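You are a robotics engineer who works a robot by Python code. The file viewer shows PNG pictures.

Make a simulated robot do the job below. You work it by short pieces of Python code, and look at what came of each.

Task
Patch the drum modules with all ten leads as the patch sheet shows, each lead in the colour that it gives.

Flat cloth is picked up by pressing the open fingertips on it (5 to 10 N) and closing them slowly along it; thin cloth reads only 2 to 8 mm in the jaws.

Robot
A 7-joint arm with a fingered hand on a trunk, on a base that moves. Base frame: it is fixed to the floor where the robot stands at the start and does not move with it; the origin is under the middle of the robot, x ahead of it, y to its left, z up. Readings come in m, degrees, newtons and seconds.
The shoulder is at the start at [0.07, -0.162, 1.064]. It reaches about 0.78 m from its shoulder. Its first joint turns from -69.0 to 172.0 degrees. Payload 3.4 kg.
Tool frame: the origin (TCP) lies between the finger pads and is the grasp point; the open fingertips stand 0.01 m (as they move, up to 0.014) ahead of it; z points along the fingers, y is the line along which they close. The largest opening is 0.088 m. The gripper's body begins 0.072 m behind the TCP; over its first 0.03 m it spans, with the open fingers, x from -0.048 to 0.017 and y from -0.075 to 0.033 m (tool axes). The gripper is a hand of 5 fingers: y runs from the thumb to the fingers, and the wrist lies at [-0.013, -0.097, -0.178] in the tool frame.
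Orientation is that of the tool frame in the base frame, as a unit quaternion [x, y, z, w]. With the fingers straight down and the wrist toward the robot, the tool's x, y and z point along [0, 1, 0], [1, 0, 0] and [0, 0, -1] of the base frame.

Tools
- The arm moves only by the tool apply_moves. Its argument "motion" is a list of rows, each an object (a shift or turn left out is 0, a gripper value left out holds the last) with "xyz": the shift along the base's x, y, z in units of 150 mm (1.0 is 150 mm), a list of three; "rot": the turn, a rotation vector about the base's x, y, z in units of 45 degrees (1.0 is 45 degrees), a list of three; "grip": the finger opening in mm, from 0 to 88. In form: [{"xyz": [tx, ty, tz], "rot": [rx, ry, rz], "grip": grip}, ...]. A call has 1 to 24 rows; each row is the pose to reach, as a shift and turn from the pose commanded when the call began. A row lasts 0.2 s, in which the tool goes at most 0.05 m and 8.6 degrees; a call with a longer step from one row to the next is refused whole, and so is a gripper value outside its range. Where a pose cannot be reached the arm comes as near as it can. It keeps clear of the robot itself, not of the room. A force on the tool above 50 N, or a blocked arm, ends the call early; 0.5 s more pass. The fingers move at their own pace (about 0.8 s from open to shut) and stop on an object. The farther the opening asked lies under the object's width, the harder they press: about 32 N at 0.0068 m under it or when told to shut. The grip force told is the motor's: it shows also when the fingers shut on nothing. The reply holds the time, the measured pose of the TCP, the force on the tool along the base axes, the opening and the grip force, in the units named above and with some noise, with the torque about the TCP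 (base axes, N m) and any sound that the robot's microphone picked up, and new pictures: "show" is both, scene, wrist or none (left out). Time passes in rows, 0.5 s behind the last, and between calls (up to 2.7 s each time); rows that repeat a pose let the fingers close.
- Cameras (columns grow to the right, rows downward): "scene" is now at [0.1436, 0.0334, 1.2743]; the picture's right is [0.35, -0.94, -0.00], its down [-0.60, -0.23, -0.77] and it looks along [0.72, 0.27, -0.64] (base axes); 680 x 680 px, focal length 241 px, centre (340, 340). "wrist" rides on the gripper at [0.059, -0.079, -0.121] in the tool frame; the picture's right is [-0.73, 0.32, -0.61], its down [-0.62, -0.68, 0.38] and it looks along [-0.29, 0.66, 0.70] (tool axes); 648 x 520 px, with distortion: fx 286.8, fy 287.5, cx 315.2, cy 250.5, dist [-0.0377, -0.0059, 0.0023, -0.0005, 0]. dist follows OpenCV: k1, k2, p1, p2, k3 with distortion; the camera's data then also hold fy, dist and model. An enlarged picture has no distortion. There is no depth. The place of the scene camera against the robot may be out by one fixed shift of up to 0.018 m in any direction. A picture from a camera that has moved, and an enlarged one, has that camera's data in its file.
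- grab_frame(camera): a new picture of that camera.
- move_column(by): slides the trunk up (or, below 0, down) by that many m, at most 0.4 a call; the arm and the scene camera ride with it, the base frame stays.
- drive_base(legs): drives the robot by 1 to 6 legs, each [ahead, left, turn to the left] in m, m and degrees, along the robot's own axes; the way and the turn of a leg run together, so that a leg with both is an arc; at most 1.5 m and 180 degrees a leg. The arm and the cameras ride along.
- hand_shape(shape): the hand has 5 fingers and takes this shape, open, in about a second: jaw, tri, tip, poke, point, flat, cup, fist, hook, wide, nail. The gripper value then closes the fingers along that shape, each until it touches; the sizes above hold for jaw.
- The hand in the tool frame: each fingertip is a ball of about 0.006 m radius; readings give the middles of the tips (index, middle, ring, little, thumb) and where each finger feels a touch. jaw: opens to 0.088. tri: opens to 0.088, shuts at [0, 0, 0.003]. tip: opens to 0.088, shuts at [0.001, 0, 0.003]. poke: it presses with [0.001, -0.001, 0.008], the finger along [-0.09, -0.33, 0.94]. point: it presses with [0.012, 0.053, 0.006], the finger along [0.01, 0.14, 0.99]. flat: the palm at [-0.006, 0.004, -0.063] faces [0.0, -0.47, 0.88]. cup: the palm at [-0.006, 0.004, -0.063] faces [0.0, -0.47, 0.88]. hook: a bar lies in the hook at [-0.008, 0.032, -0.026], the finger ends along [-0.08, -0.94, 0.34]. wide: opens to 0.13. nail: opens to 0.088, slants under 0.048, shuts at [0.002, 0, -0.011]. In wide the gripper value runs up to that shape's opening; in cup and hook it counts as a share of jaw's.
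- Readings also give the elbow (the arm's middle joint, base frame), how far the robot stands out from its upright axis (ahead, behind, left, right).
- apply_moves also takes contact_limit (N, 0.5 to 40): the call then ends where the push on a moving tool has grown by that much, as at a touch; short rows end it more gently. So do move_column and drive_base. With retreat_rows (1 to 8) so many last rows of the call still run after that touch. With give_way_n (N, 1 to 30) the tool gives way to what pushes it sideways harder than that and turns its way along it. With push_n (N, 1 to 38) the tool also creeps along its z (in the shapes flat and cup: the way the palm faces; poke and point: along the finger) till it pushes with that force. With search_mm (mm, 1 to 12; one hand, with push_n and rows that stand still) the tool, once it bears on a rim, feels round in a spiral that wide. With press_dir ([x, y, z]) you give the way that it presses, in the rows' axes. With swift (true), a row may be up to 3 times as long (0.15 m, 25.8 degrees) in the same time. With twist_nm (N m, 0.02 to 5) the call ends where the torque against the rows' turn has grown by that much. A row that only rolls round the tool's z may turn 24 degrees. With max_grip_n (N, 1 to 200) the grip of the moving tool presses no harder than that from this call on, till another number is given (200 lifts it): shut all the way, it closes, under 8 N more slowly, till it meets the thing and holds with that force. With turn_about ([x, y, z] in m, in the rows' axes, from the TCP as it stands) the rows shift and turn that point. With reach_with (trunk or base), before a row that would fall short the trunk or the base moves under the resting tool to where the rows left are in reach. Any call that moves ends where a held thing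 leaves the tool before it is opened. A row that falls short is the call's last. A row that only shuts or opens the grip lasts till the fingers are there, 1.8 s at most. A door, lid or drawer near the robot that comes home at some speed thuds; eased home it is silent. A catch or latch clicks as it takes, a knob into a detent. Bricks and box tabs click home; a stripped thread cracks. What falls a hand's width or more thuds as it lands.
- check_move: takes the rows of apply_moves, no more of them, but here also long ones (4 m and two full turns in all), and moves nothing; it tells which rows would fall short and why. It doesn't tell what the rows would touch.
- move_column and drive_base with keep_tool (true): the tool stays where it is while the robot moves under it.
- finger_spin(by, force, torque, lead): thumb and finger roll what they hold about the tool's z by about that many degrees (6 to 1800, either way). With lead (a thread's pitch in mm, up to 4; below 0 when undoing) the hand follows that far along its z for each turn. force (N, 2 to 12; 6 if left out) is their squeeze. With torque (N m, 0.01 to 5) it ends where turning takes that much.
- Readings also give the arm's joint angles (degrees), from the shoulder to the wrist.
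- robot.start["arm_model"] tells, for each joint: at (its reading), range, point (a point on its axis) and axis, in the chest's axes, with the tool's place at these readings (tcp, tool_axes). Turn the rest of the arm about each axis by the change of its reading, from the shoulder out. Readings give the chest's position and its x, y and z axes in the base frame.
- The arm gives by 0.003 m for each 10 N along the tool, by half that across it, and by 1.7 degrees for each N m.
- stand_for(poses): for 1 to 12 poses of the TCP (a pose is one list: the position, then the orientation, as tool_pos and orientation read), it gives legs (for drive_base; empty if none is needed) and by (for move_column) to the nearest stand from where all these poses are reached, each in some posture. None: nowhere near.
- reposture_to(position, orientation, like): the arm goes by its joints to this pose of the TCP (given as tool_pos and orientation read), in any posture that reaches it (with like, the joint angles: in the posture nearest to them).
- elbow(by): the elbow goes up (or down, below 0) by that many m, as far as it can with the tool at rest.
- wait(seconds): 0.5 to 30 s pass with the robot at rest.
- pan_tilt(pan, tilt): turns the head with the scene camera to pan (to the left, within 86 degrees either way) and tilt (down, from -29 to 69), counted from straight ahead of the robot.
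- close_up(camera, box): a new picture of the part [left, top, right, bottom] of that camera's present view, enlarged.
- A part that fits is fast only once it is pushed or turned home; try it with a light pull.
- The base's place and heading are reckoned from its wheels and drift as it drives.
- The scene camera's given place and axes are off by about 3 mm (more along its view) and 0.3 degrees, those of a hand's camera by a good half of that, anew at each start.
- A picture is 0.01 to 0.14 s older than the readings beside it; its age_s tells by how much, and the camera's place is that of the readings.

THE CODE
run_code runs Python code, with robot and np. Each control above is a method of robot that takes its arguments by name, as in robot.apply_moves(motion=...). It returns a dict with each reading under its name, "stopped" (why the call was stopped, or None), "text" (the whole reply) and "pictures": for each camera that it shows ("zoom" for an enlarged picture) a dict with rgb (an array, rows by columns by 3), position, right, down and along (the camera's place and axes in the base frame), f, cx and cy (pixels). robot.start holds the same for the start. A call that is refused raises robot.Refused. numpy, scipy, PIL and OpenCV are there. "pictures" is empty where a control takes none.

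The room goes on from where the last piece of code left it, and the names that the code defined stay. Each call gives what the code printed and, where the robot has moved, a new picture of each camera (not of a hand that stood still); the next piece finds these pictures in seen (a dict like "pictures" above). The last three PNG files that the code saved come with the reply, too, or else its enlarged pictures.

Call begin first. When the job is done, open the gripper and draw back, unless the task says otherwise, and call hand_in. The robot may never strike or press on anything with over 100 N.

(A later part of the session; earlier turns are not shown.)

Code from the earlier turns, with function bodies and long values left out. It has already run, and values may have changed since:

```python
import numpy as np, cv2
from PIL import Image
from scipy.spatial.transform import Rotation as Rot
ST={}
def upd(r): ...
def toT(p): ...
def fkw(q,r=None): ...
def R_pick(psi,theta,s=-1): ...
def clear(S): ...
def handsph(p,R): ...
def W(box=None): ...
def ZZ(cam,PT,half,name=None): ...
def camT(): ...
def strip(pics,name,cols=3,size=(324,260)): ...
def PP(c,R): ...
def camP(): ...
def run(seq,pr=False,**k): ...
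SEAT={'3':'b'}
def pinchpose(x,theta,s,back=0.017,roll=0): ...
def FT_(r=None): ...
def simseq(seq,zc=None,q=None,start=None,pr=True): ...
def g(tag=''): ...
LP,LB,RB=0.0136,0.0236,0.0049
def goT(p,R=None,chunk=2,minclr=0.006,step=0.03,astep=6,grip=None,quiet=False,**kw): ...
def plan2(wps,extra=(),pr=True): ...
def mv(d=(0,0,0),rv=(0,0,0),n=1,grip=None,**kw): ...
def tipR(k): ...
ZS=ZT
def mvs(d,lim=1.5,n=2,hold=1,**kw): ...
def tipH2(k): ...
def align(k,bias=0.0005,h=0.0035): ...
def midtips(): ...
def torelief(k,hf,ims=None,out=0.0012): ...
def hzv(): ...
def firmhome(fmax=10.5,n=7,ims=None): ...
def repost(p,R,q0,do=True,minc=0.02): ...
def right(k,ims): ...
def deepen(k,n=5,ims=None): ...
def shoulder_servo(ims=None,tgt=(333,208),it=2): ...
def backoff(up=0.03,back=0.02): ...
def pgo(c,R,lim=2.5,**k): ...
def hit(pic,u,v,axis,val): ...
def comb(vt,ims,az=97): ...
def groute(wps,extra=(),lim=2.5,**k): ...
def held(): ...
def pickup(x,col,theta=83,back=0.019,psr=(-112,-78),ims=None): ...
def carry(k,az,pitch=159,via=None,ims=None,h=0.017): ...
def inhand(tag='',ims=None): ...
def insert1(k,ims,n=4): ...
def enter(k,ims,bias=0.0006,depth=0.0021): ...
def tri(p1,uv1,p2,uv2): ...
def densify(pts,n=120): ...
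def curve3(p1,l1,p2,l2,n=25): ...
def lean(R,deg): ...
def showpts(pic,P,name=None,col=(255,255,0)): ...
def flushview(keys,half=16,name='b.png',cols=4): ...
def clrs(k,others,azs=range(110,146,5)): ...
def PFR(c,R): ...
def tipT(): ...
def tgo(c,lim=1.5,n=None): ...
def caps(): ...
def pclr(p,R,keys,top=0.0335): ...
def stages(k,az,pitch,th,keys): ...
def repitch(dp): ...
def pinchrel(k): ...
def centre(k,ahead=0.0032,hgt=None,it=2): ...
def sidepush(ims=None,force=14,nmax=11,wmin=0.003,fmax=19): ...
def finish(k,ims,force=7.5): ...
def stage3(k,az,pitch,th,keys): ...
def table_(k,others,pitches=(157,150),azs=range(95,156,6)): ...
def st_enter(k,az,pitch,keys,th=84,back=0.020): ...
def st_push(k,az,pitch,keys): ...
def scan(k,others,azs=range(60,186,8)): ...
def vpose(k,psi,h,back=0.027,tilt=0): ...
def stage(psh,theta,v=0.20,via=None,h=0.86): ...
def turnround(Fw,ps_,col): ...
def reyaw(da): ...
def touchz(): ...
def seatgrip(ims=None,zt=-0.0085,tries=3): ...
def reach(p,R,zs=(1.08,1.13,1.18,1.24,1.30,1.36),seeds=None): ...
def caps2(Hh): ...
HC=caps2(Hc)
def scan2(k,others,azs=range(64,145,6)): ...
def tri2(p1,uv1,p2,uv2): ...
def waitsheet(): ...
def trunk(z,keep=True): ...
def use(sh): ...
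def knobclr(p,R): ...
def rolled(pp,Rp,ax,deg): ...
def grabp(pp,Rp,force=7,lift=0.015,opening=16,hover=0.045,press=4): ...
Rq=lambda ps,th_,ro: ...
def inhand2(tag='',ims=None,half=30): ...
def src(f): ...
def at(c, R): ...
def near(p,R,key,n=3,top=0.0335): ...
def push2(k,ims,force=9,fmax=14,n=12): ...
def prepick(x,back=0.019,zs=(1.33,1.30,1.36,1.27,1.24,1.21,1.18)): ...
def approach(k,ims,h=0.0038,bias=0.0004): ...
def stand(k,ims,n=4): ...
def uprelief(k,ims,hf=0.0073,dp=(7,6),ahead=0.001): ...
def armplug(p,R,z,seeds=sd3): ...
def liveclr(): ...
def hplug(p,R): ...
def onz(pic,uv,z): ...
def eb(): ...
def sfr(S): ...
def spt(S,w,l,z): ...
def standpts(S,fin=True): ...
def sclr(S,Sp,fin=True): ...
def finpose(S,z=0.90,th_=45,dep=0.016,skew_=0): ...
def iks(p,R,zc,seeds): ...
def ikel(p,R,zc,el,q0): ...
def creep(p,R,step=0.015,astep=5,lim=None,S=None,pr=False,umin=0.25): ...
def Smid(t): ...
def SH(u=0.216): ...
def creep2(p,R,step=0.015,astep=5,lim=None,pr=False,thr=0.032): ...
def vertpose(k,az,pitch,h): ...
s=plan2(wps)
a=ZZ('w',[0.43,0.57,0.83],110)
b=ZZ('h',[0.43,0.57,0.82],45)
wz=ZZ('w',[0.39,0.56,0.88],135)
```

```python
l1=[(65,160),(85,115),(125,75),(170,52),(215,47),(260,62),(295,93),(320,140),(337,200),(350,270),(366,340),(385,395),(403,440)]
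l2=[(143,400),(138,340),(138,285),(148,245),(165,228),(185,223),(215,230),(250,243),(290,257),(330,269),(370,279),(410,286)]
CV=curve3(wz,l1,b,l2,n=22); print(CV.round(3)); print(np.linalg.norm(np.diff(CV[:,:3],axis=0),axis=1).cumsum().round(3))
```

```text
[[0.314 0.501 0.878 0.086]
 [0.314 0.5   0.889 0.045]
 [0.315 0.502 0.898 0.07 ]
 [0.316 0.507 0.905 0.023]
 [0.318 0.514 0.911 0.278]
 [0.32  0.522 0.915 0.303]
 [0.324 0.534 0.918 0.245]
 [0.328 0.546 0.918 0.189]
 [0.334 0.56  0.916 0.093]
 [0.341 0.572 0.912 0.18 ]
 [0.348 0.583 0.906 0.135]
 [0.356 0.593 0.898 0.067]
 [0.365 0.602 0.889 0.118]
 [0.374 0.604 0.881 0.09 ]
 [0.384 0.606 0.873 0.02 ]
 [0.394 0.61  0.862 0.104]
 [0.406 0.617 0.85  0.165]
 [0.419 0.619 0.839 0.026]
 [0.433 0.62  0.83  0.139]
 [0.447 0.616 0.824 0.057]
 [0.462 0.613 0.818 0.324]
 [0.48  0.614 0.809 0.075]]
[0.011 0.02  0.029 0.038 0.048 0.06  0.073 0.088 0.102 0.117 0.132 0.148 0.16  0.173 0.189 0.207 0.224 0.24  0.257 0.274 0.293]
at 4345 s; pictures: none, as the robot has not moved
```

```python
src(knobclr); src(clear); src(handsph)
res=[]
for i in (12,14,15,16,17):
    c=CV[i,:3]; t=CV[i+1,:3]-CV[i-1,:3]; t/=np.linalg.norm(t)
    for ps in (180,195,210):
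        for th_ in (90,110):
            for ro in (20,30,40):
                a_=np.array([np.cos(np.radians(ps)),np.sin(np.radians(ps)),0]); R=Rot.from_rotvec(-a_*ro,degrees=True)*R_pick(ps,th_,1); p,_=PP(c,R)
                cl=clear(handsph(p,R)); kc=knobclr(p,R); pc=min(pclr(p,R,list(SEAT)).values()); m=min(min(cl.values()),kc,pc)
                if m<0.008: continue
                rc=reach(p,R,zs=(1.10,),seeds=[[-4,60,30,50,23,-50,-8],[20,70,0,40,60,-40,-40],[-20,70,40,40,0,-30,0]])
                if rc: res.append((i,ps,th_,ro,round(m,3),rc[0][1:],round(abs(R.apply([0,1,0])@t),2),round(abs(R.apply([0,0,1])@t),2)))
for r_ in res: print(r_)
```

```text
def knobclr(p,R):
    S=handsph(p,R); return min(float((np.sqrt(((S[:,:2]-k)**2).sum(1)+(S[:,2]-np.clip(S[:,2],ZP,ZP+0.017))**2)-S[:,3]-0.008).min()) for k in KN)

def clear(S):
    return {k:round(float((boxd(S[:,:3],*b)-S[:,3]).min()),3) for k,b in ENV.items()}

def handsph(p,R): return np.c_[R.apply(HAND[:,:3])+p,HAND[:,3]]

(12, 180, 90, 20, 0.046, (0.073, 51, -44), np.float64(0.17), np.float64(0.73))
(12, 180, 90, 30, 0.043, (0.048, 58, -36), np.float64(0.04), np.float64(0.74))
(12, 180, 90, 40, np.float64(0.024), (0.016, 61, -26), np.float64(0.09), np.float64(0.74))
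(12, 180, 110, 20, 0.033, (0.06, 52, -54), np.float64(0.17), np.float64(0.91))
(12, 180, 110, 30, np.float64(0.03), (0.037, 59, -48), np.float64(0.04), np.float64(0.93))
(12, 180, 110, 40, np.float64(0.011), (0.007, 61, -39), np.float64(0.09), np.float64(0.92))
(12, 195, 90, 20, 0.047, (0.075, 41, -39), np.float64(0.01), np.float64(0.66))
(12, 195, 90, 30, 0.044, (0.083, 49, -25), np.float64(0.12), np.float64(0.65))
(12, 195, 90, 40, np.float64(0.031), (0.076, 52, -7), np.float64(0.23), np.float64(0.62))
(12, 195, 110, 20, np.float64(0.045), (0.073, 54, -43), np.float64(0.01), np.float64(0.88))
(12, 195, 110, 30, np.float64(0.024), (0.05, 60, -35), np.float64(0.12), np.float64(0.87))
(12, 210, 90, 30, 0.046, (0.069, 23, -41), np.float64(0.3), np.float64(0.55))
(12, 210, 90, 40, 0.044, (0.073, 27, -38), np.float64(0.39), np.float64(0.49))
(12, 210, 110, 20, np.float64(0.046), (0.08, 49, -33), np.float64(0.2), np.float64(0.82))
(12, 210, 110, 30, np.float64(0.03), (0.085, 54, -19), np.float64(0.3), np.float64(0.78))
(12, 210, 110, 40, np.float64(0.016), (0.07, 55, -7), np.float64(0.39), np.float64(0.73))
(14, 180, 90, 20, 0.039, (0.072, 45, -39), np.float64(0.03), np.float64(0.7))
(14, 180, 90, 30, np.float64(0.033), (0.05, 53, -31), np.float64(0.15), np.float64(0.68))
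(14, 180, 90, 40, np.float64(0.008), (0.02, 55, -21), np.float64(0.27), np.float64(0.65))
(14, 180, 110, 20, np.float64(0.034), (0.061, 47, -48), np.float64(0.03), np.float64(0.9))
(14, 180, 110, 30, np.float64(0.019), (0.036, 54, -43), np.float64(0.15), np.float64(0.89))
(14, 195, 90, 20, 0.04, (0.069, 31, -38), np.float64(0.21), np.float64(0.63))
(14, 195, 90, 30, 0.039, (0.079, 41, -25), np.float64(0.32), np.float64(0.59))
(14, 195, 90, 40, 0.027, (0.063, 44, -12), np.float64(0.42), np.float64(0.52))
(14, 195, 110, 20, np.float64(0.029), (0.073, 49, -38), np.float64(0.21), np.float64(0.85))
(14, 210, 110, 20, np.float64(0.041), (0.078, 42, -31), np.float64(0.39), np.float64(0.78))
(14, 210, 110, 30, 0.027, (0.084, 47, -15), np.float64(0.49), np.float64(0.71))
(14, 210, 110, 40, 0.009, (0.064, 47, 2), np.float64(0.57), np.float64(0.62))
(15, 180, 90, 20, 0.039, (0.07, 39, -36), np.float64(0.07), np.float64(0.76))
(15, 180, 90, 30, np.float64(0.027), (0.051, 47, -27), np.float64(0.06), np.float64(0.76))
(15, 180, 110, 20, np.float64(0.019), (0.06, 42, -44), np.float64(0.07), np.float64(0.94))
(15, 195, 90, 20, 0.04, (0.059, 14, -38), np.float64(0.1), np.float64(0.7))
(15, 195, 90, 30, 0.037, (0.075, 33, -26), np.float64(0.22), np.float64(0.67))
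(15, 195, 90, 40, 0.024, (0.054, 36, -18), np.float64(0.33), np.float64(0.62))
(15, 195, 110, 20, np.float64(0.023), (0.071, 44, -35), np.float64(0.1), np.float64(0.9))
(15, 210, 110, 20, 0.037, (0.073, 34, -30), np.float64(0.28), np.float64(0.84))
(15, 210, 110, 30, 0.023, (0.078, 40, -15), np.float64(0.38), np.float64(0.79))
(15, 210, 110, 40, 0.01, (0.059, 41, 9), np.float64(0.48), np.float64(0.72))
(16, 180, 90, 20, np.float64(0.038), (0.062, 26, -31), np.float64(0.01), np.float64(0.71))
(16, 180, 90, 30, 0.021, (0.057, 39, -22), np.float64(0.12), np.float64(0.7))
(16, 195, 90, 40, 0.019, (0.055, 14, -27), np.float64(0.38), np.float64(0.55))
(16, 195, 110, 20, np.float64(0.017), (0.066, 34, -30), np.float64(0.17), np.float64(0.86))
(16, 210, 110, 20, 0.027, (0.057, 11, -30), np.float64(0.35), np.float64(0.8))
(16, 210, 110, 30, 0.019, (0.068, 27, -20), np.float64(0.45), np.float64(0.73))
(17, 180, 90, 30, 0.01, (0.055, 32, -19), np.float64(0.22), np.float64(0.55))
at 4345 s; pictures: none, as the robot has not moved
```

```python
def Rroll(ps,th_,ro):
    a_=np.array([np.cos(np.radians(ps)),np.sin(np.radians(ps)),0]); return Rot.from_rotvec(-a_*ro,degrees=True)*R_pick(ps,th_,1)
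cc=(CV[16,:3]*0.7+CV[15,:3]*0.3); Rg=Rroll(182,82,27); zt=Rg.apply([0,0,1]); print(cc,zt)
pg,_=PP(cc+zt*0.002,Rg); print(clear(handsph(pg,Rg)),knobclr(pg,Rg),reach(pg,Rg,zs=(1.08,1.10,1.13),seeds=[[-4,60,30,50,23,-50,-8],[20,70,0,40,60,-40,-40]]))
S_=np.c_[Rg.apply(HC[:,:3])+pg,HC[:,3]]; print([(i,round(float((np.linalg.norm(S_[:,:3]-CV[i,:3],axis=1)-S_[:,3]).min()),3)) for i in range(4,22)])
s=plan2([PP([0.44,0.50,0.93],Rroll(182,86,14)),(pg-zt*0.05,Rg)],extra=[(pg,Rg)]); simseq(s+[(pg,Rg)])
```

```text
[0.4023 0.6151 0.8534] [-0.1548  0.4444 -0.8823]
{'wall': 0.124, 'table': 0.037, 'case': 0.036, 'sheet': 0.129, 'lamp': 0.692} 0.036312385919950375 [(1.08, 0.058, 34, -28), (1.1, 0.068, 28, -26)]
[(4, 0.038), (5, 0.04), (6, 0.046), (7, 0.055), (8, 0.065), (9, 0.056), (10, 0.047), (11, 0.041), (12, 0.039), (13, 0.032), (14, 0.025), (15, 0.011), (16, 0.003), (17, 0.016), (18, 0.031), (19, 0.041), (20, 0.052), (21, 0.068)]
Traceback (most recent call last):
  File "code622", line 6, in <module>
    s=plan2([PP([0.44,0.50,0.93],Rroll(182,86,14)),(pg-zt*0.05,Rg)],extra=[(pg,Rg)]); simseq(s+[(pg,Rg)])
                                                                                             ~^~~~~~~~~~
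TypeError: unsupported operand type(s) for +: 'NoneType' and 'list'
at 4345 s; pictures: none, as the robot has not moved
```

```python
seq=[PP([0.44,0.47,0.92],Rroll(182,86,10)),('z',1.19),PP([0.43,0.53,0.92],Rroll(182,84,18)),('z',1.085),(pg-zt*0.05,Rg)]
print(simseq(seq+[(pg,Rg)]),ST['marg'])
```

```text
[0.441 0.472 0.909] [  5.  33.  56.  67.  30. -54. -17.] err 0.0000 arm {} hand {}
z 1.19 [  5.  39.  57.  83.  28. -72.  -8.] err 0.0000 {'case': 0.057}
[0.431 0.534 0.91 ] [ 14.  42.  53.  67.  31. -57. -14.] err 0.0000 arm {} hand {}
z 1.085 [ 18.  50.  50.  75.  30. -71.  -7.] err 0.0000 {'table': 0.051, 'case': 0.011}
[0.41  0.599 0.886] [ 29.  51.  42.  54.  34. -49. -17.] err 0.0000 arm {'table': 0.056, 'case': 0.012} hand {}
[0.402 0.622 0.842] [ 40.  51.  40.  33.  37. -37. -31.] err 0.0000 arm {'case': 0.034} hand {}
False 0.012
at 4345 s; pictures: none, as the robot has not moved
```

```python
seq=[PP([0.44,0.47,0.92],Rroll(182,86,10)),('z',1.19),('e',0.04),PP([0.43,0.54,0.92],Rroll(182,84,18)),('e',0.03),(pg-zt*0.05,Rg),('z',1.095)]
print(simseq(seq+[(pg,Rg)]),ST['marg'])
```

```text
[0.441 0.472 0.909] [  5.  33.  56.  67.  30. -54. -17.] err 0.0000 arm {} hand {}
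z 1.19 [  5.  39.  57.  83.  28. -72.  -8.] err 0.0000 {'case': 0.057}
e 0.04 [  5.  39.  57.  83.  28. -72.  -8.] err 0.0000 {}
[0.431 0.544 0.91 ] [ 16.  44.  51.  63.  31. -55. -15.] err 0.0000 arm {} hand {}
e 0.03 [ 16.  44.  51.  63.  31. -55. -15.] err 0.0000 {}
[0.41  0.599 0.886] [ 31.  47.  47.  34.  44. -33. -40.] err 0.0000 arm {} hand {}
z 1.095 [ 31.  49.  46.  53.  32. -49. -21.] err 0.0000 {'case': 0.03}
[0.402 0.622 0.842] [ 41.  51.  41.  30.  38. -35. -35.] err 0.0000 arm {'case': 0.042, 'sheet': 0.058} hand {}
True 0.042
at 4345 s; pictures: none, as the robot has not moved
```

```python
mv(grip=22,n=2,max_grip_n=5)
run([PP([0.44,0.47,0.92],Rroll(182,86,10)),('z',1.19)],step=0.02,astep=6,contact_limit=3); eb()
run([PP([0.43,0.54,0.925],Rroll(182,84,18))],step=0.02,astep=6,contact_limit=3); eb()
print(simseq([('z',1.14),(pg-zt*0.05,Rg),('z',1.095),(pg,Rg)]))
```

```text
TCP [0.442 0.473 0.908] zc 1.19 J [  5.  39.  58.  83.  29. -72.  -8.] arm {} hand {}
elbow [0.425 0.103 0.969] [  5.  39.  58.  83.  29. -72.  -8.] 1.192 None []
TCP [0.431 0.547 0.917] zc 1.19 J [ 16.  44.  51.  63.  31. -55. -15.] arm {} hand {}
elbow [0.409 0.149 0.999] [ 16.  44.  51.  63.  31. -55. -15.] 1.192 None []
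z 1.14 [ 18.  48.  50.  68.  30. -63. -11.] err 0.0000 {'case': 0.051}
[0.41  0.599 0.886] [ 31.  46.  49.  47.  34. -43. -29.] err 0.0000 arm {'case': 0.053} hand {}
z 1.095 [ 33.  48.  48.  53.  30. -50. -23.] err 0.0000 {'case': 0.029}
[0.402 0.622 0.842] [ 41.  50.  44.  31.  36. -36. -36.] err 0.0000 arm {'case': 0.04, 'sheet': 0.057} hand {}
True
at 4356 s; pictures: scene, wrist
```

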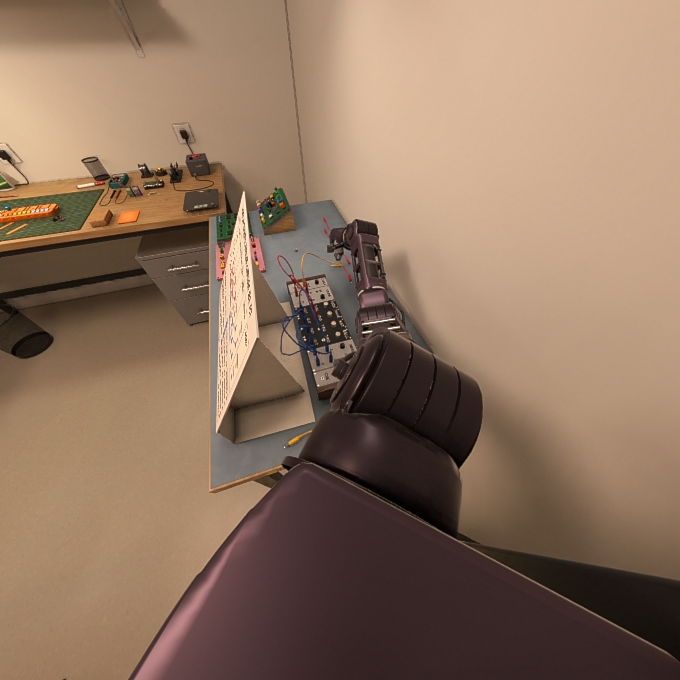

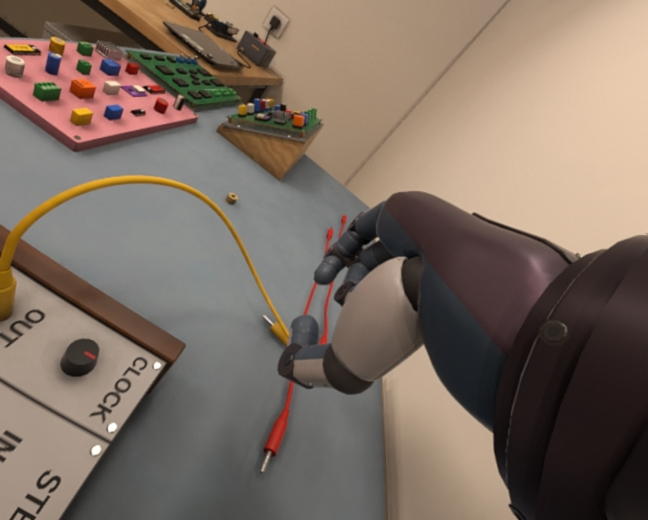

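```python
wA=ZZ('w',cc,90)
upd(robot.elbow(by=0.02)); eb()
run([('z',1.14),(pg-zt*0.05,Rg)],step=0.015,astep=5,contact_limit=3); eb()
wB=ZZ('w',cc,90); print(np.array([toT(x) for x in fkw(ST['r']['joint angles'])[2]]).round(3)[2:])
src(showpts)
```

```text
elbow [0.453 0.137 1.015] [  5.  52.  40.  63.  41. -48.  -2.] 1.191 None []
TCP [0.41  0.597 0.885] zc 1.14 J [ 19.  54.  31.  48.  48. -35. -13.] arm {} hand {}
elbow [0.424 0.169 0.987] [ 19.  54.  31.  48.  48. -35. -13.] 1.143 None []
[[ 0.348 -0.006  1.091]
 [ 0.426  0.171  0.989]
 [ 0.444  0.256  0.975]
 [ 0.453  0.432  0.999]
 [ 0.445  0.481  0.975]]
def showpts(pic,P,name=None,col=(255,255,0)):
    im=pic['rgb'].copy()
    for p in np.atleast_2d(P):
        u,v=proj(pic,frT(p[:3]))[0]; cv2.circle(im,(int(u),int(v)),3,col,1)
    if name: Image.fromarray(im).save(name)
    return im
at 4363 s; pictures: scene, wrist, 8565_zoom.png, 8572_zoom.png
```

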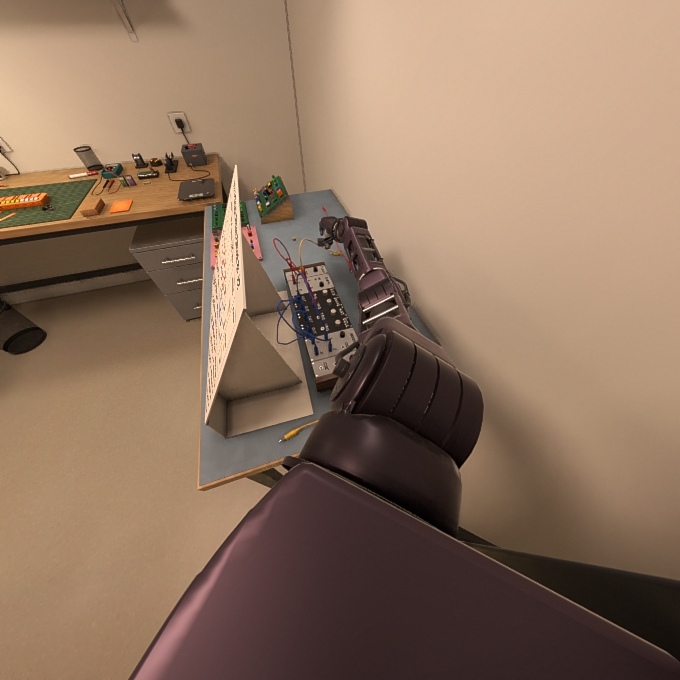

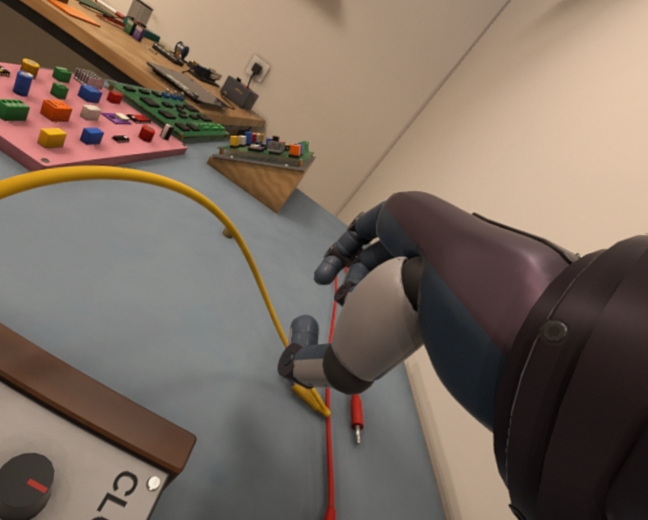

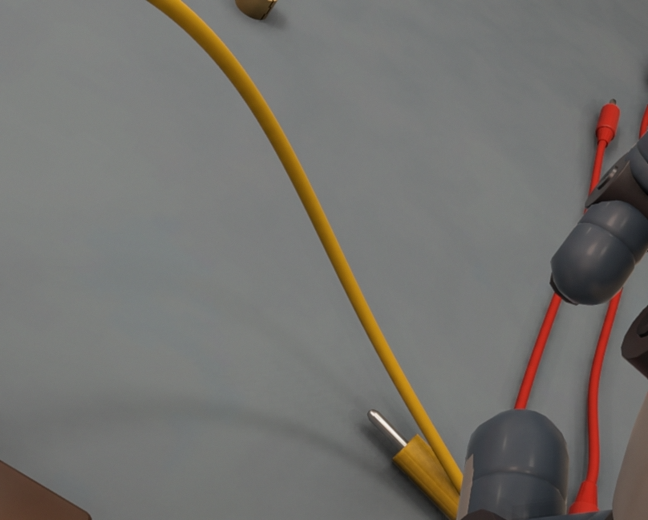

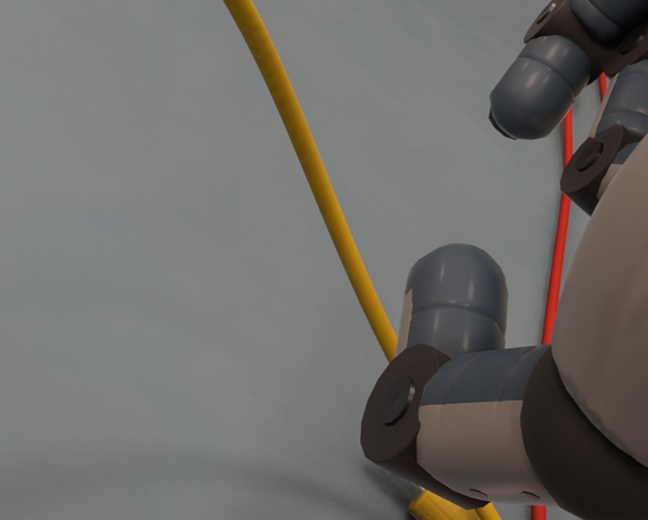

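```python
i1=showpts(wA,CV[10:21],col=(0,0,255)); i2=showpts(wB,CV[10:21],col=(0,0,255))
run([('z',1.10),(pg-zt*0.02,Rg)],step=0.012,astep=5,contact_limit=2); eb()
wC=ZZ('w',cc,70); i3=showpts(wC,CV[10:21],col=(0,0,255)); strip([i1,i2,i3],'a.png')
```

```text
TCP [0.405 0.613 0.858] zc 1.1 J [ 27.  56.  27.  42.  49. -35. -16.] arm {} hand {}
elbow [0.415 0.188 0.966] [ 27.  56.  27.  42.  49. -35. -16.] 1.1 None []
at 4366 s; pictures: scene, wrist, a.png
```

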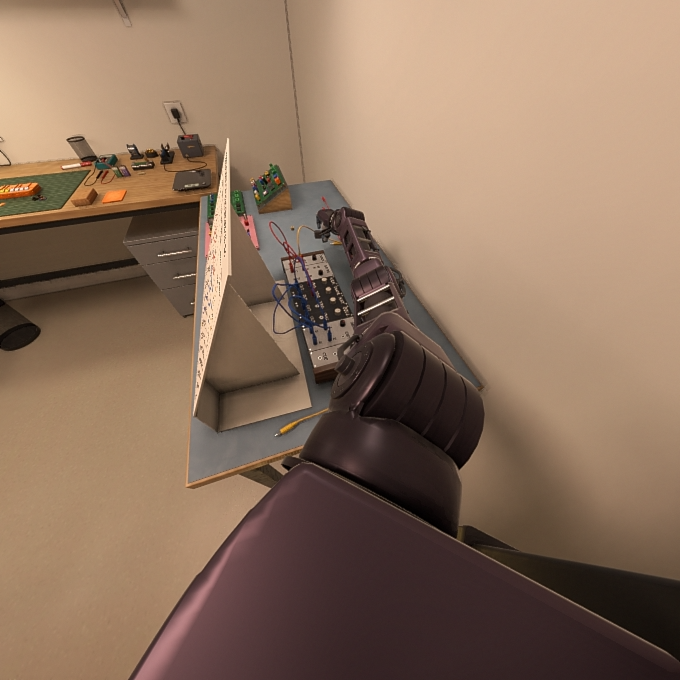

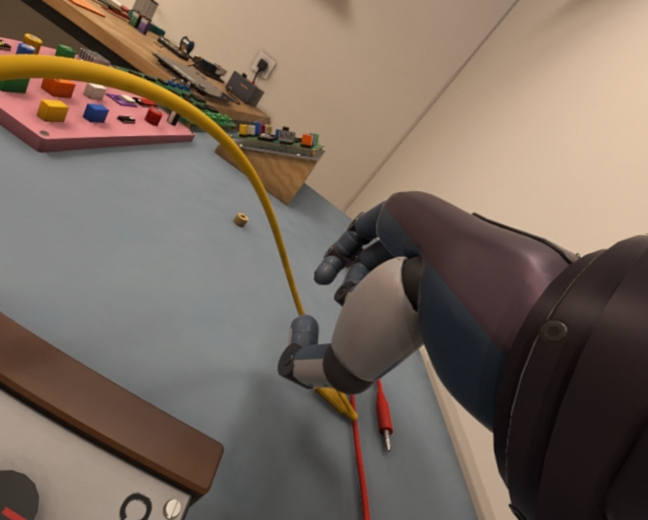

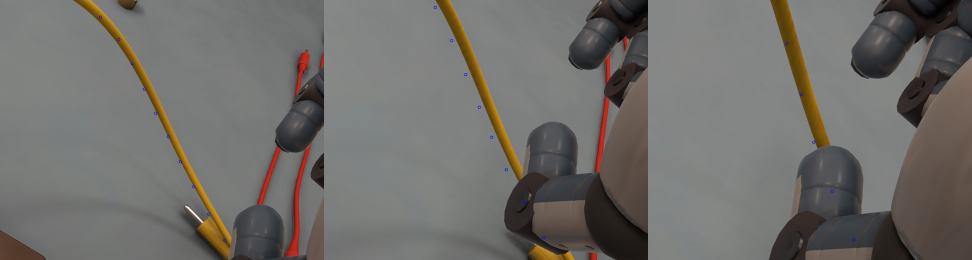

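```python
goT(pg,Rg,step=0.008,quiet=True,contact_limit=2); eb(); print(camP(),cc)
z1=W([250,220,400,340]); hh=ZZ('h',cc,25); strip([z1,hh],'a.png',cols=2)
```

```text
elbow [0.4   0.194 0.977] [ 34.  55.  24.  32.  53. -31. -26.] 1.1 None []
[0.4038 0.6156 0.8531] [0.4023 0.6151 0.8534]
at 4369 s; pictures: scene, wrist, a.png
```

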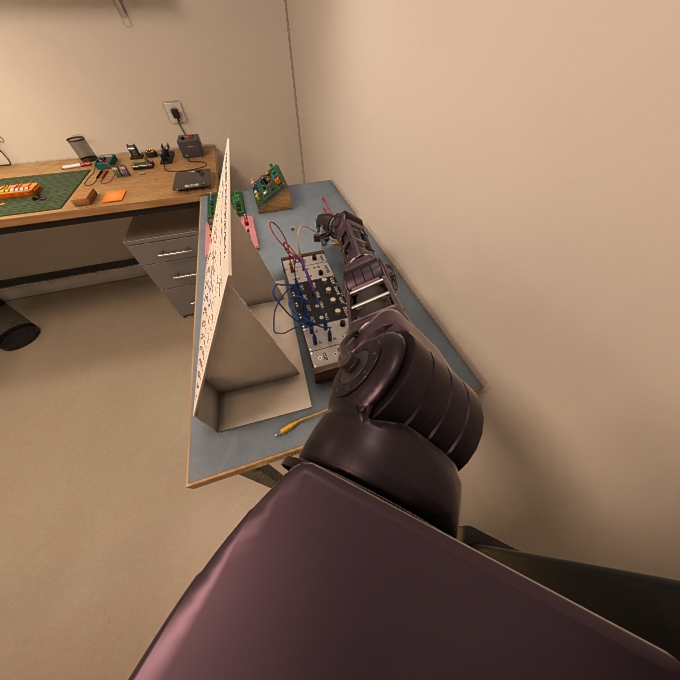

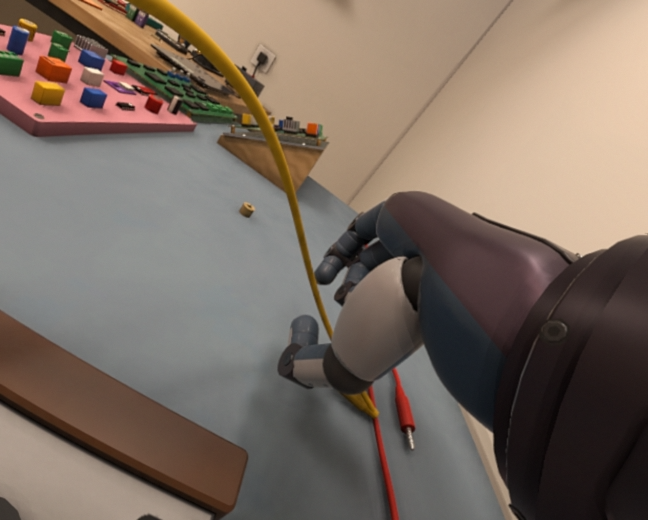

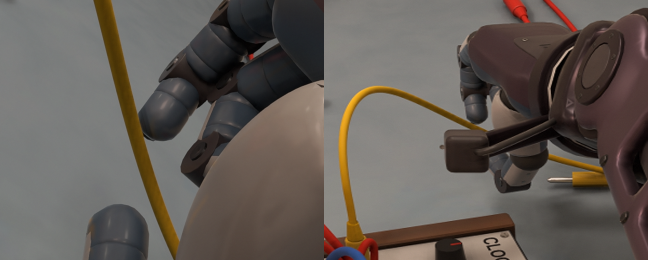

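```python
r=mv(grip=0,n=6,max_grip_n=4); g('4N'); print(FT_().round(1))
z1=W([250,220,400,340]); hh=ZZ('h',cc,25); strip([z1,hh],'a.png',cols=2)
```

```text
4N w 0.2 N 3.8 Fz -0.4 tips [  2.8   1.9 -10.5] [  2.2  -9.1 -10.9] t None None
[-0.3  0.  -0.4]
at 4371 s; pictures: scene, wrist, a.png
```

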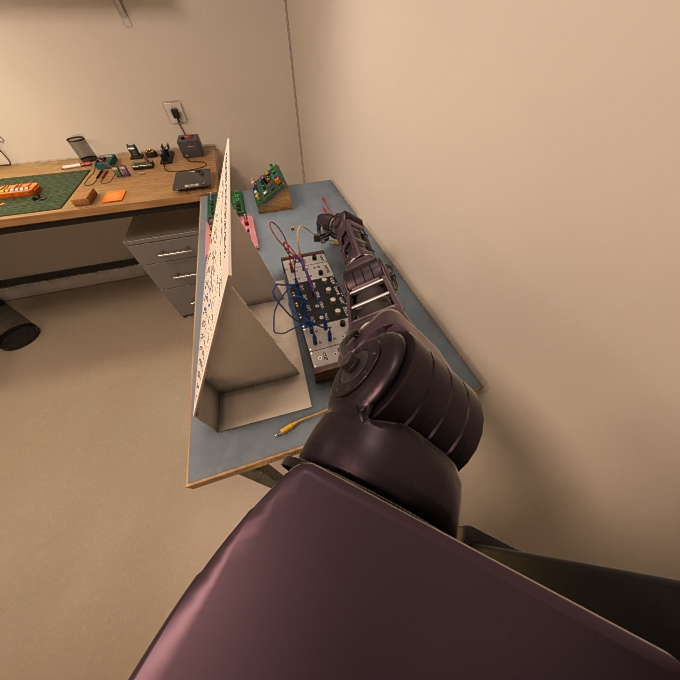

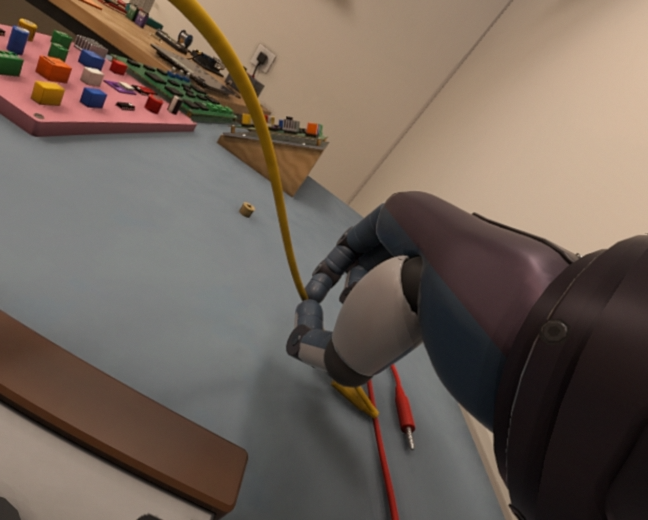

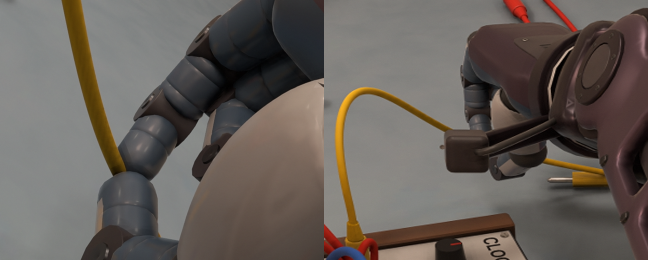

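```python
r=mv(grip=22,n=4,max_grip_n=5); z0=W([250,220,400,340])
yt=Rg.apply([0,1,0]); xt=Rg.apply([1,0,0])
print(simseq([(camT()[0]+zt*0.007+xt*0.004,Rg)]))
r=mv(zt*0.007+xt*0.004,n=3,contact_limit=2); print(camP()); z1=W([250,220,400,340])
r=mv(grip=0,n=6,max_grip_n=4); g('4N'); print(FT_().round(1))
z2=W([250,220,400,340]); strip([z0,z1,z2],'a.png')
```

```text
[0.399 0.624 0.838] [ 39.  55.  23.  26.  55. -29. -31.] err 0.0000 arm {} hand {}
True
[0.3996 0.619  0.8469]
4N w 0.1 N 4.3 Fz 1.3 tips [  4.4   1.9 -10.9] [  2.1  -5.8 -11.3] t None None
[0.2 0.4 1.3]
at 4378 s; pictures: scene, wrist, a.png
```

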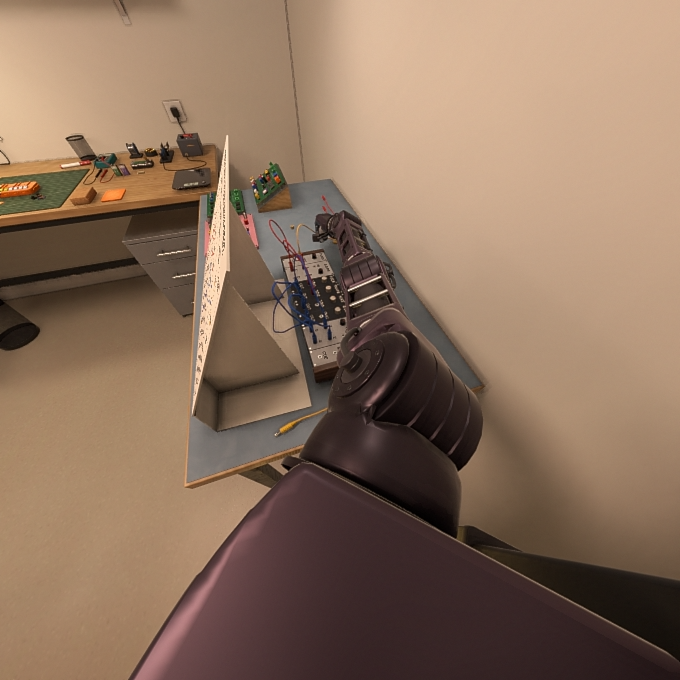

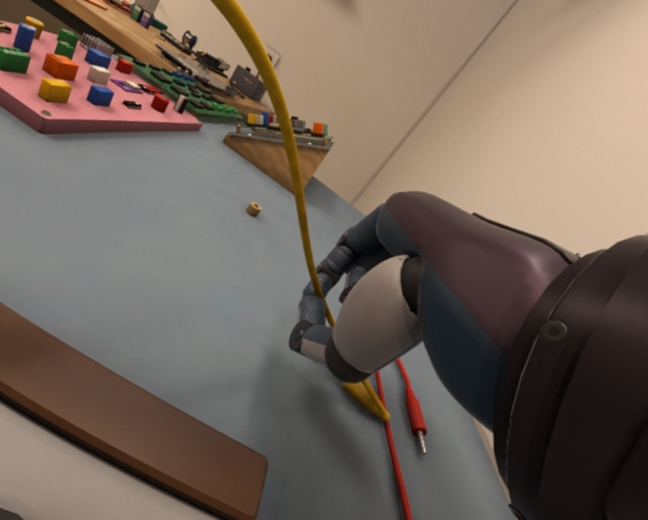

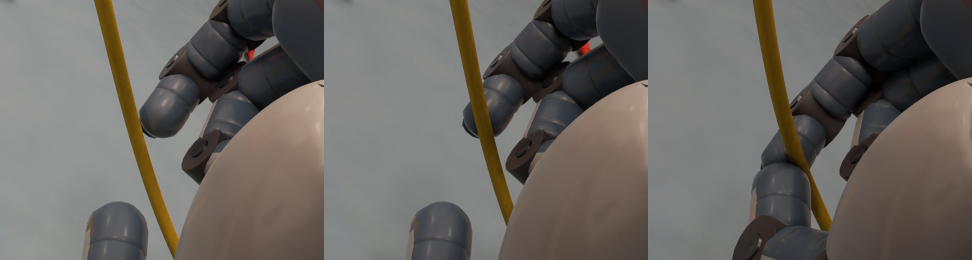

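```python
run([PP([0.42,0.585,0.90],Rroll(182,84,22))],step=0.012,astep=5,contact_limit=2); eb(); i1=robot.grab_frame(camera='wrist')['pictures']['wrist']; h1=ZZ('h',[0.42,0.55,0.86],50)
run([('z',1.17),PP([0.445,0.52,0.935],Rroll(182,86,12))],step=0.012,astep=5,contact_limit=2); eb(); i2=robot.grab_frame(camera='wrist')['pictures']['wrist']; h2=ZZ('h',[0.42,0.52,0.86],50)
strip([i1,h1,i2,h2],'a.png',cols=2)
```

```text
TCP [0.421 0.59  0.89 ] zc 1.09 J [ 19.  60.  29.  54.  43. -48.  -3.] arm {} hand {}
elbow [0.442 0.178 0.969] [ 19.  60.  29.  54.  43. -48.  -3.] 1.094 None []
TCP [0.446 0.522 0.922] zc 1.17 J [ 10.  49.  49.  69.  33. -66.  -7.] arm {} hand {}
elbow [0.439 0.143 0.994] [ 10.  49.  49.  69.  33. -66.  -7.] 1.173 None []
at 4391 s; pictures: scene, wrist, a.png
```

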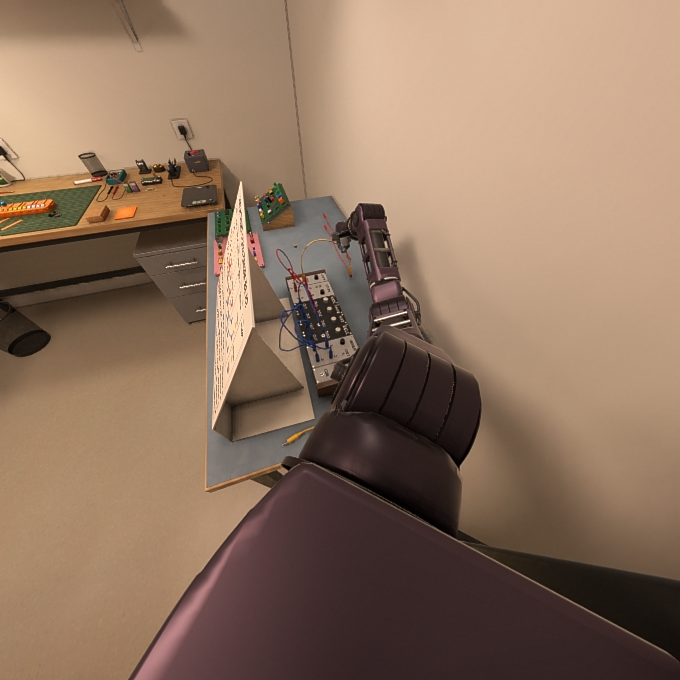

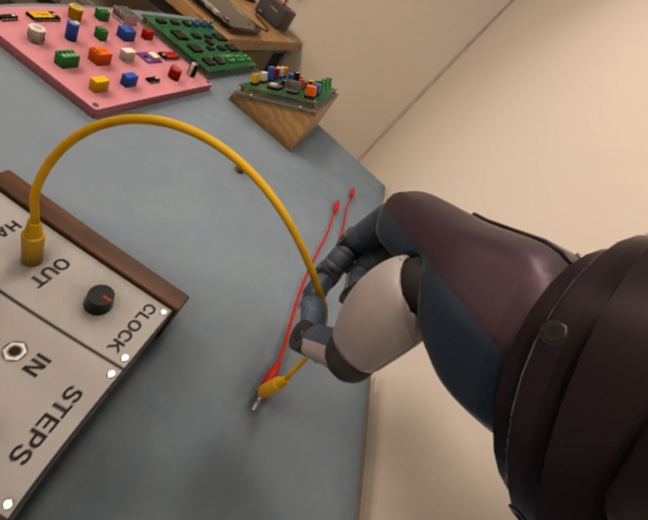

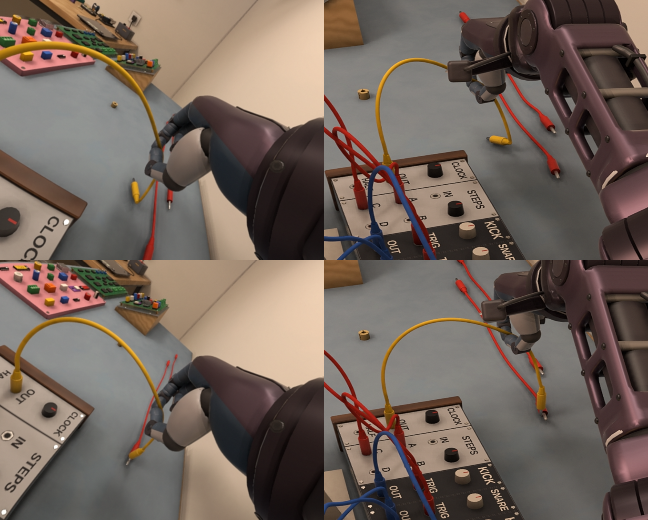

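```python
run([('z',1.22),PP([0.455,0.45,0.93],Rroll(184,88,4))],step=0.012,astep=5,contact_limit=1.5); eb(); print(FT_().round(1))
i2=W([200,280,380,424]); h2=ZZ('h',[0.455,0.43,0.87],35); Image.fromarray(i2['rgb']).save('a.png'); Image.fromarray(h2['rgb']).save('b.png')
```

```text
TCP [0.457 0.451 0.919] zc 1.22 J [ -5.  43.  55.  82.  35. -73.  -5.] arm {} hand {}
elbow [0.462 0.092 1.01 ] [ -5.  43.  55.  82.  35. -73.  -5.] 1.22 None []
[1.  0.2 0.5]
at 4398 s; pictures: scene, wrist, a.png, b.png
```

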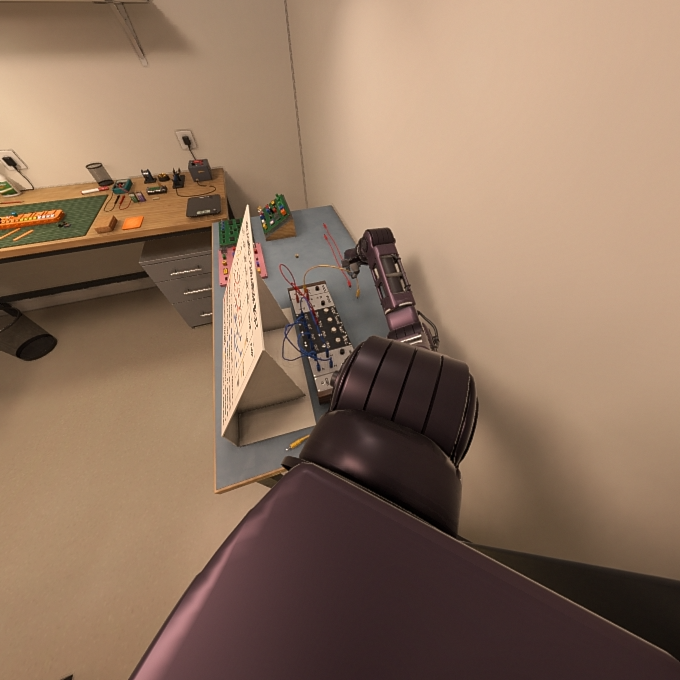

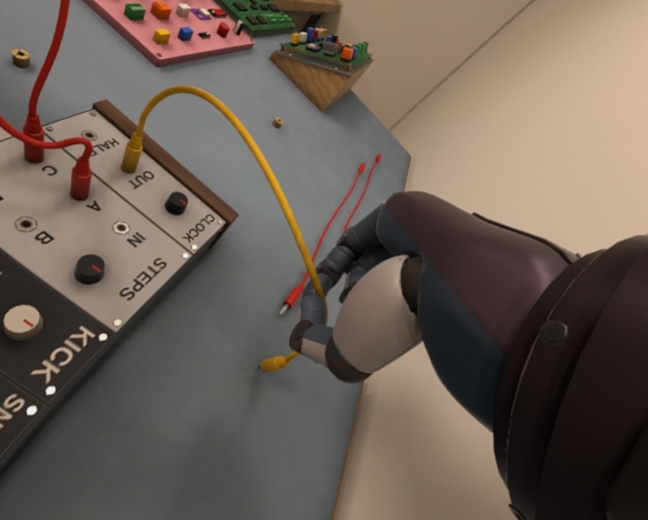

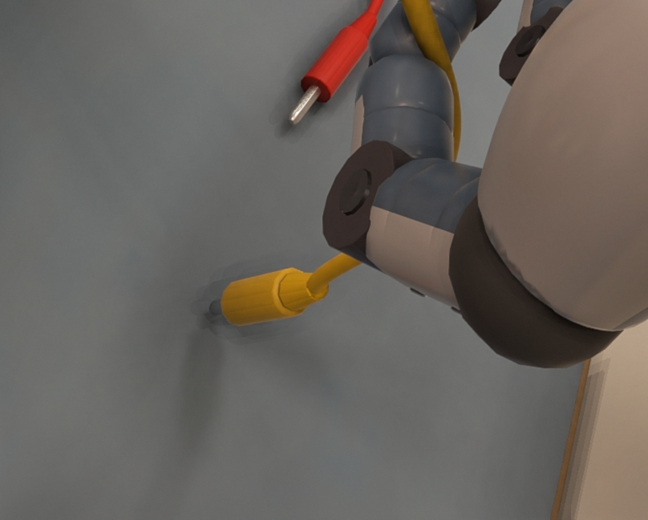

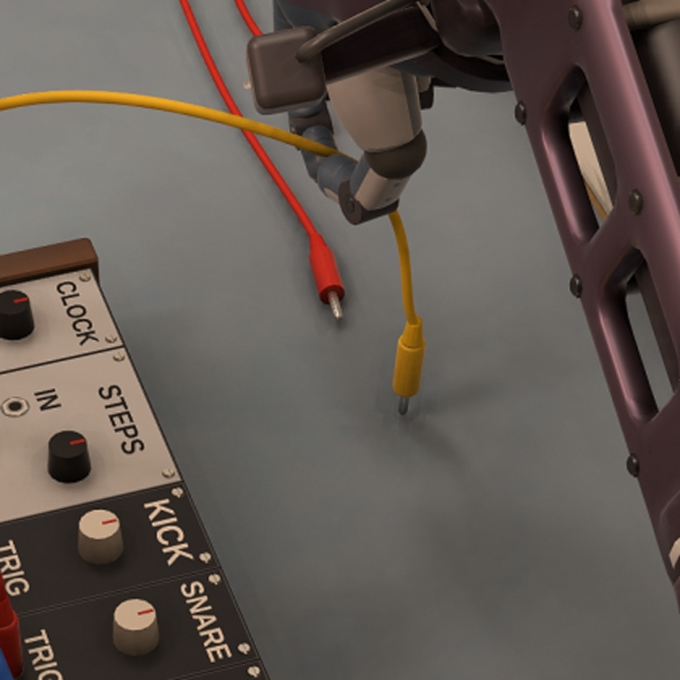

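```python
print(tri2(i2,(212,313),h2,(403,413))); print(tri2(i2,(318,284),h2,(413,322))); print(camP())
for ps in (180,200,220,240):
    for v in (0.34,0.38,0.42):
        pp,Rp=pinchpose(np.array([0.455,v,ps]),83,1,back=0.019); print(ps,v,clear(handsph(pp,Rp))['case'],[(x[0],x[2],x[3]) for x in reach(pp,Rp,zs=(1.15,1.2,1.25,1.3),seeds=[[-4,40,50,60,30,-60,-20],[-10,40,50,50,60,-70,-70]])])
```

```text
(array([0.4914, 0.4599, 0.8   ]), np.float64(0.0013409953562897976))
(array([0.4922, 0.4582, 0.8458]), np.float64(0.0023762725627229117))
[0.4561 0.4511 0.9285]
180 0.34 0.066 [(1.15, 99, -76), (1.2, 91, -68), (1.25, 82, -59), (1.3, 70, -50)]
180 0.38 0.066 [(1.15, 89, -73), (1.2, 82, -65), (1.25, 72, -57), (1.3, 58, -47)]
180 0.42 0.066 [(1.15, 78, -70), (1.2, 70, -62), (1.25, 59, -53), (1.3, 42, -42)]
200 0.34 0.055 [(1.15, 88, -78), (1.2, 81, -70), (1.25, 71, -62), (1.3, 58, -55)]
200 0.38 0.055 [(1.15, 78, -75), (1.2, 70, -68), (1.25, 58, -60), (1.3, 41, -52)]
200 0.42 0.055 [(1.15, 65, -72), (1.2, 55, -65), (1.25, 40, -56)]
220 0.34 0.04 [(1.15, 76, -80), (1.2, 68, -75), (1.25, 56, -69), (1.3, 38, -63)]
220 0.38 0.04 [(1.15, 63, -80), (1.2, 53, -73), (1.25, 38, -67)]
220 0.42 0.04 [(1.15, 45, -76), (1.2, 29, -70)]
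240 0.34 0.026 [(1.15, 62, -80), (1.2, 53, -80), (1.25, 36, -77)]
240 0.38 0.026 [(1.15, 44, -80), (1.2, 27, -80)]
240 0.42 0.026 []
at 4399 s; pictures: none, as the robot has not moved
```

```python
Rn=Rroll(190,90,2)
run([PP([0.452,0.44,0.95],Rn),('z',1.27),PP([0.41,0.365,0.95],Rn)],step=0.012,astep=5,contact_limit=1.5); eb(); print(FT_().round(1))
i2=W([200,280,380,424]); h2=ZZ('h',[0.44,0.38,0.87],35); Image.fromarray(i2['rgb']).save('a.png'); Image.fromarray(h2['rgb']).save('b.png')
```

```text
TCP [0.411 0.366 0.938] zc 1.27 J [-11.  27.  57. 104.  31. -80.  -5.] arm {} hand {}
elbow [0.443 0.026 1.011] [-11.  27.  57. 104.  31. -80.  -5.] 1.272 None []
[ 0.8 -0.2 -0.6]
at 4409 s; pictures: scene, wrist, a.png, b.png
```

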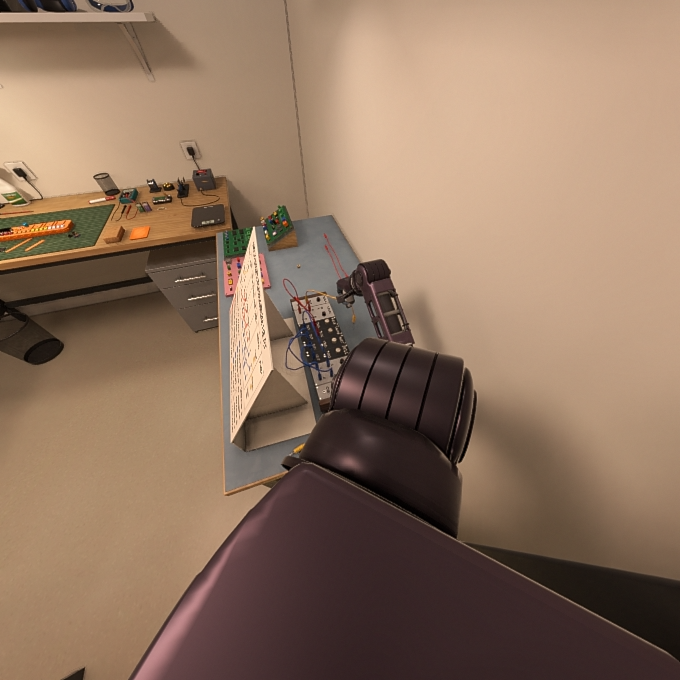

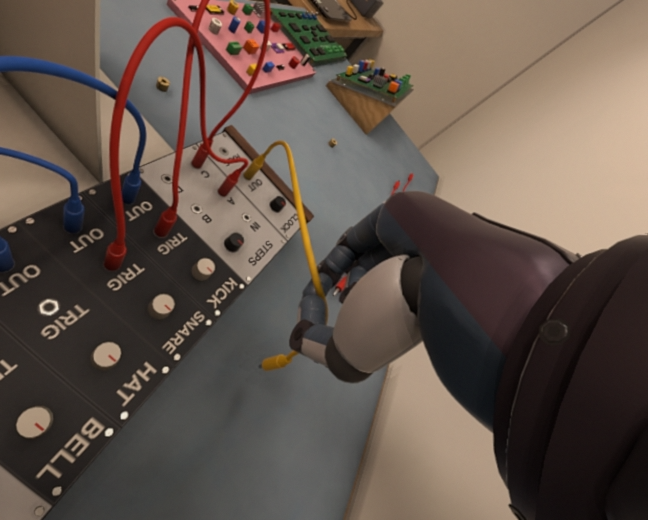

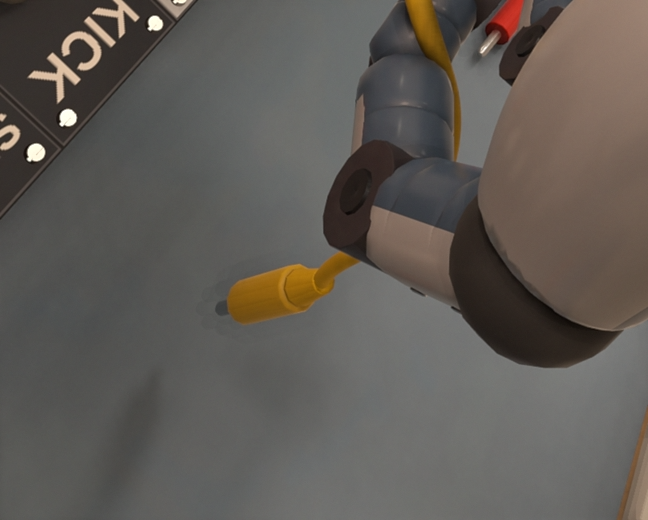

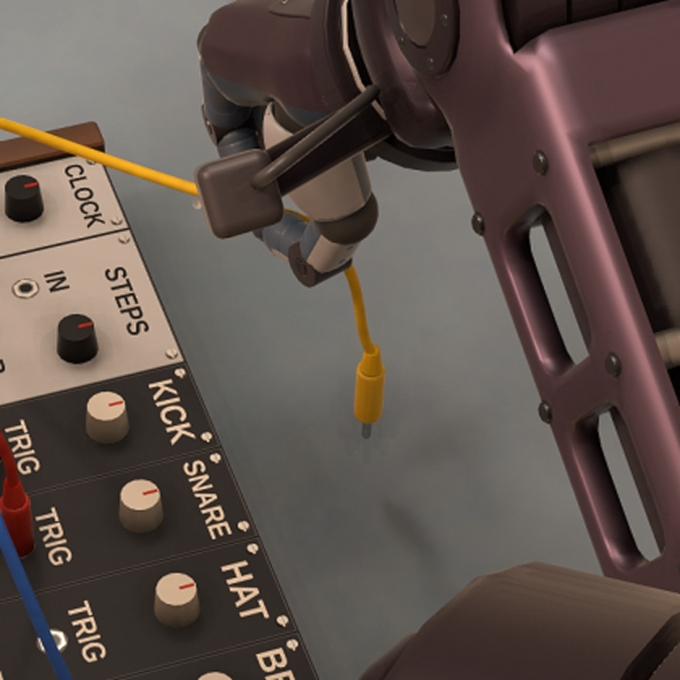

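```python
print(tri2(i2,(217,308),h2,(366,438)))
Rn=Rroll(195,90,2); out=[]
for c in ([0.412,0.343,0.94],[0.413,0.345,0.922],[0.428,0.368,0.905],[0.448,0.40,0.885]):
    run([PP(c,Rn)],step=0.008,astep=5,contact_limit=1.5); out.append(ZZ('h',[0.45,0.38,0.85],35))
strip(out,'a.png',cols=2); eb()
```

```text
(array([0.4501, 0.3768, 0.8187]), np.float64(0.002156427014833312))
TCP [0.413 0.346 0.927] zc 1.27 J [-13.  24.  60. 106.  35. -80. -13.] arm {} hand {}
TCP [0.416 0.345 0.913] zc 1.27 J [-15.  25.  57. 104.  36. -76. -11.] arm {} hand {}
TCP [0.431 0.369 0.893] zc 1.27 J [ -7.  24.  61.  94.  34. -75. -21.] arm {} hand {}
TCP [0.451 0.401 0.874] zc 1.27 J [ -7.  30.  58.  81.  38. -67. -25.] arm {} hand {}
elbow [0.441 0.046 1.018] [ -7.  30.  58.  81.  38. -67. -25.] 1.271 None []
at 4420 s; pictures: scene, wrist, a.png
```

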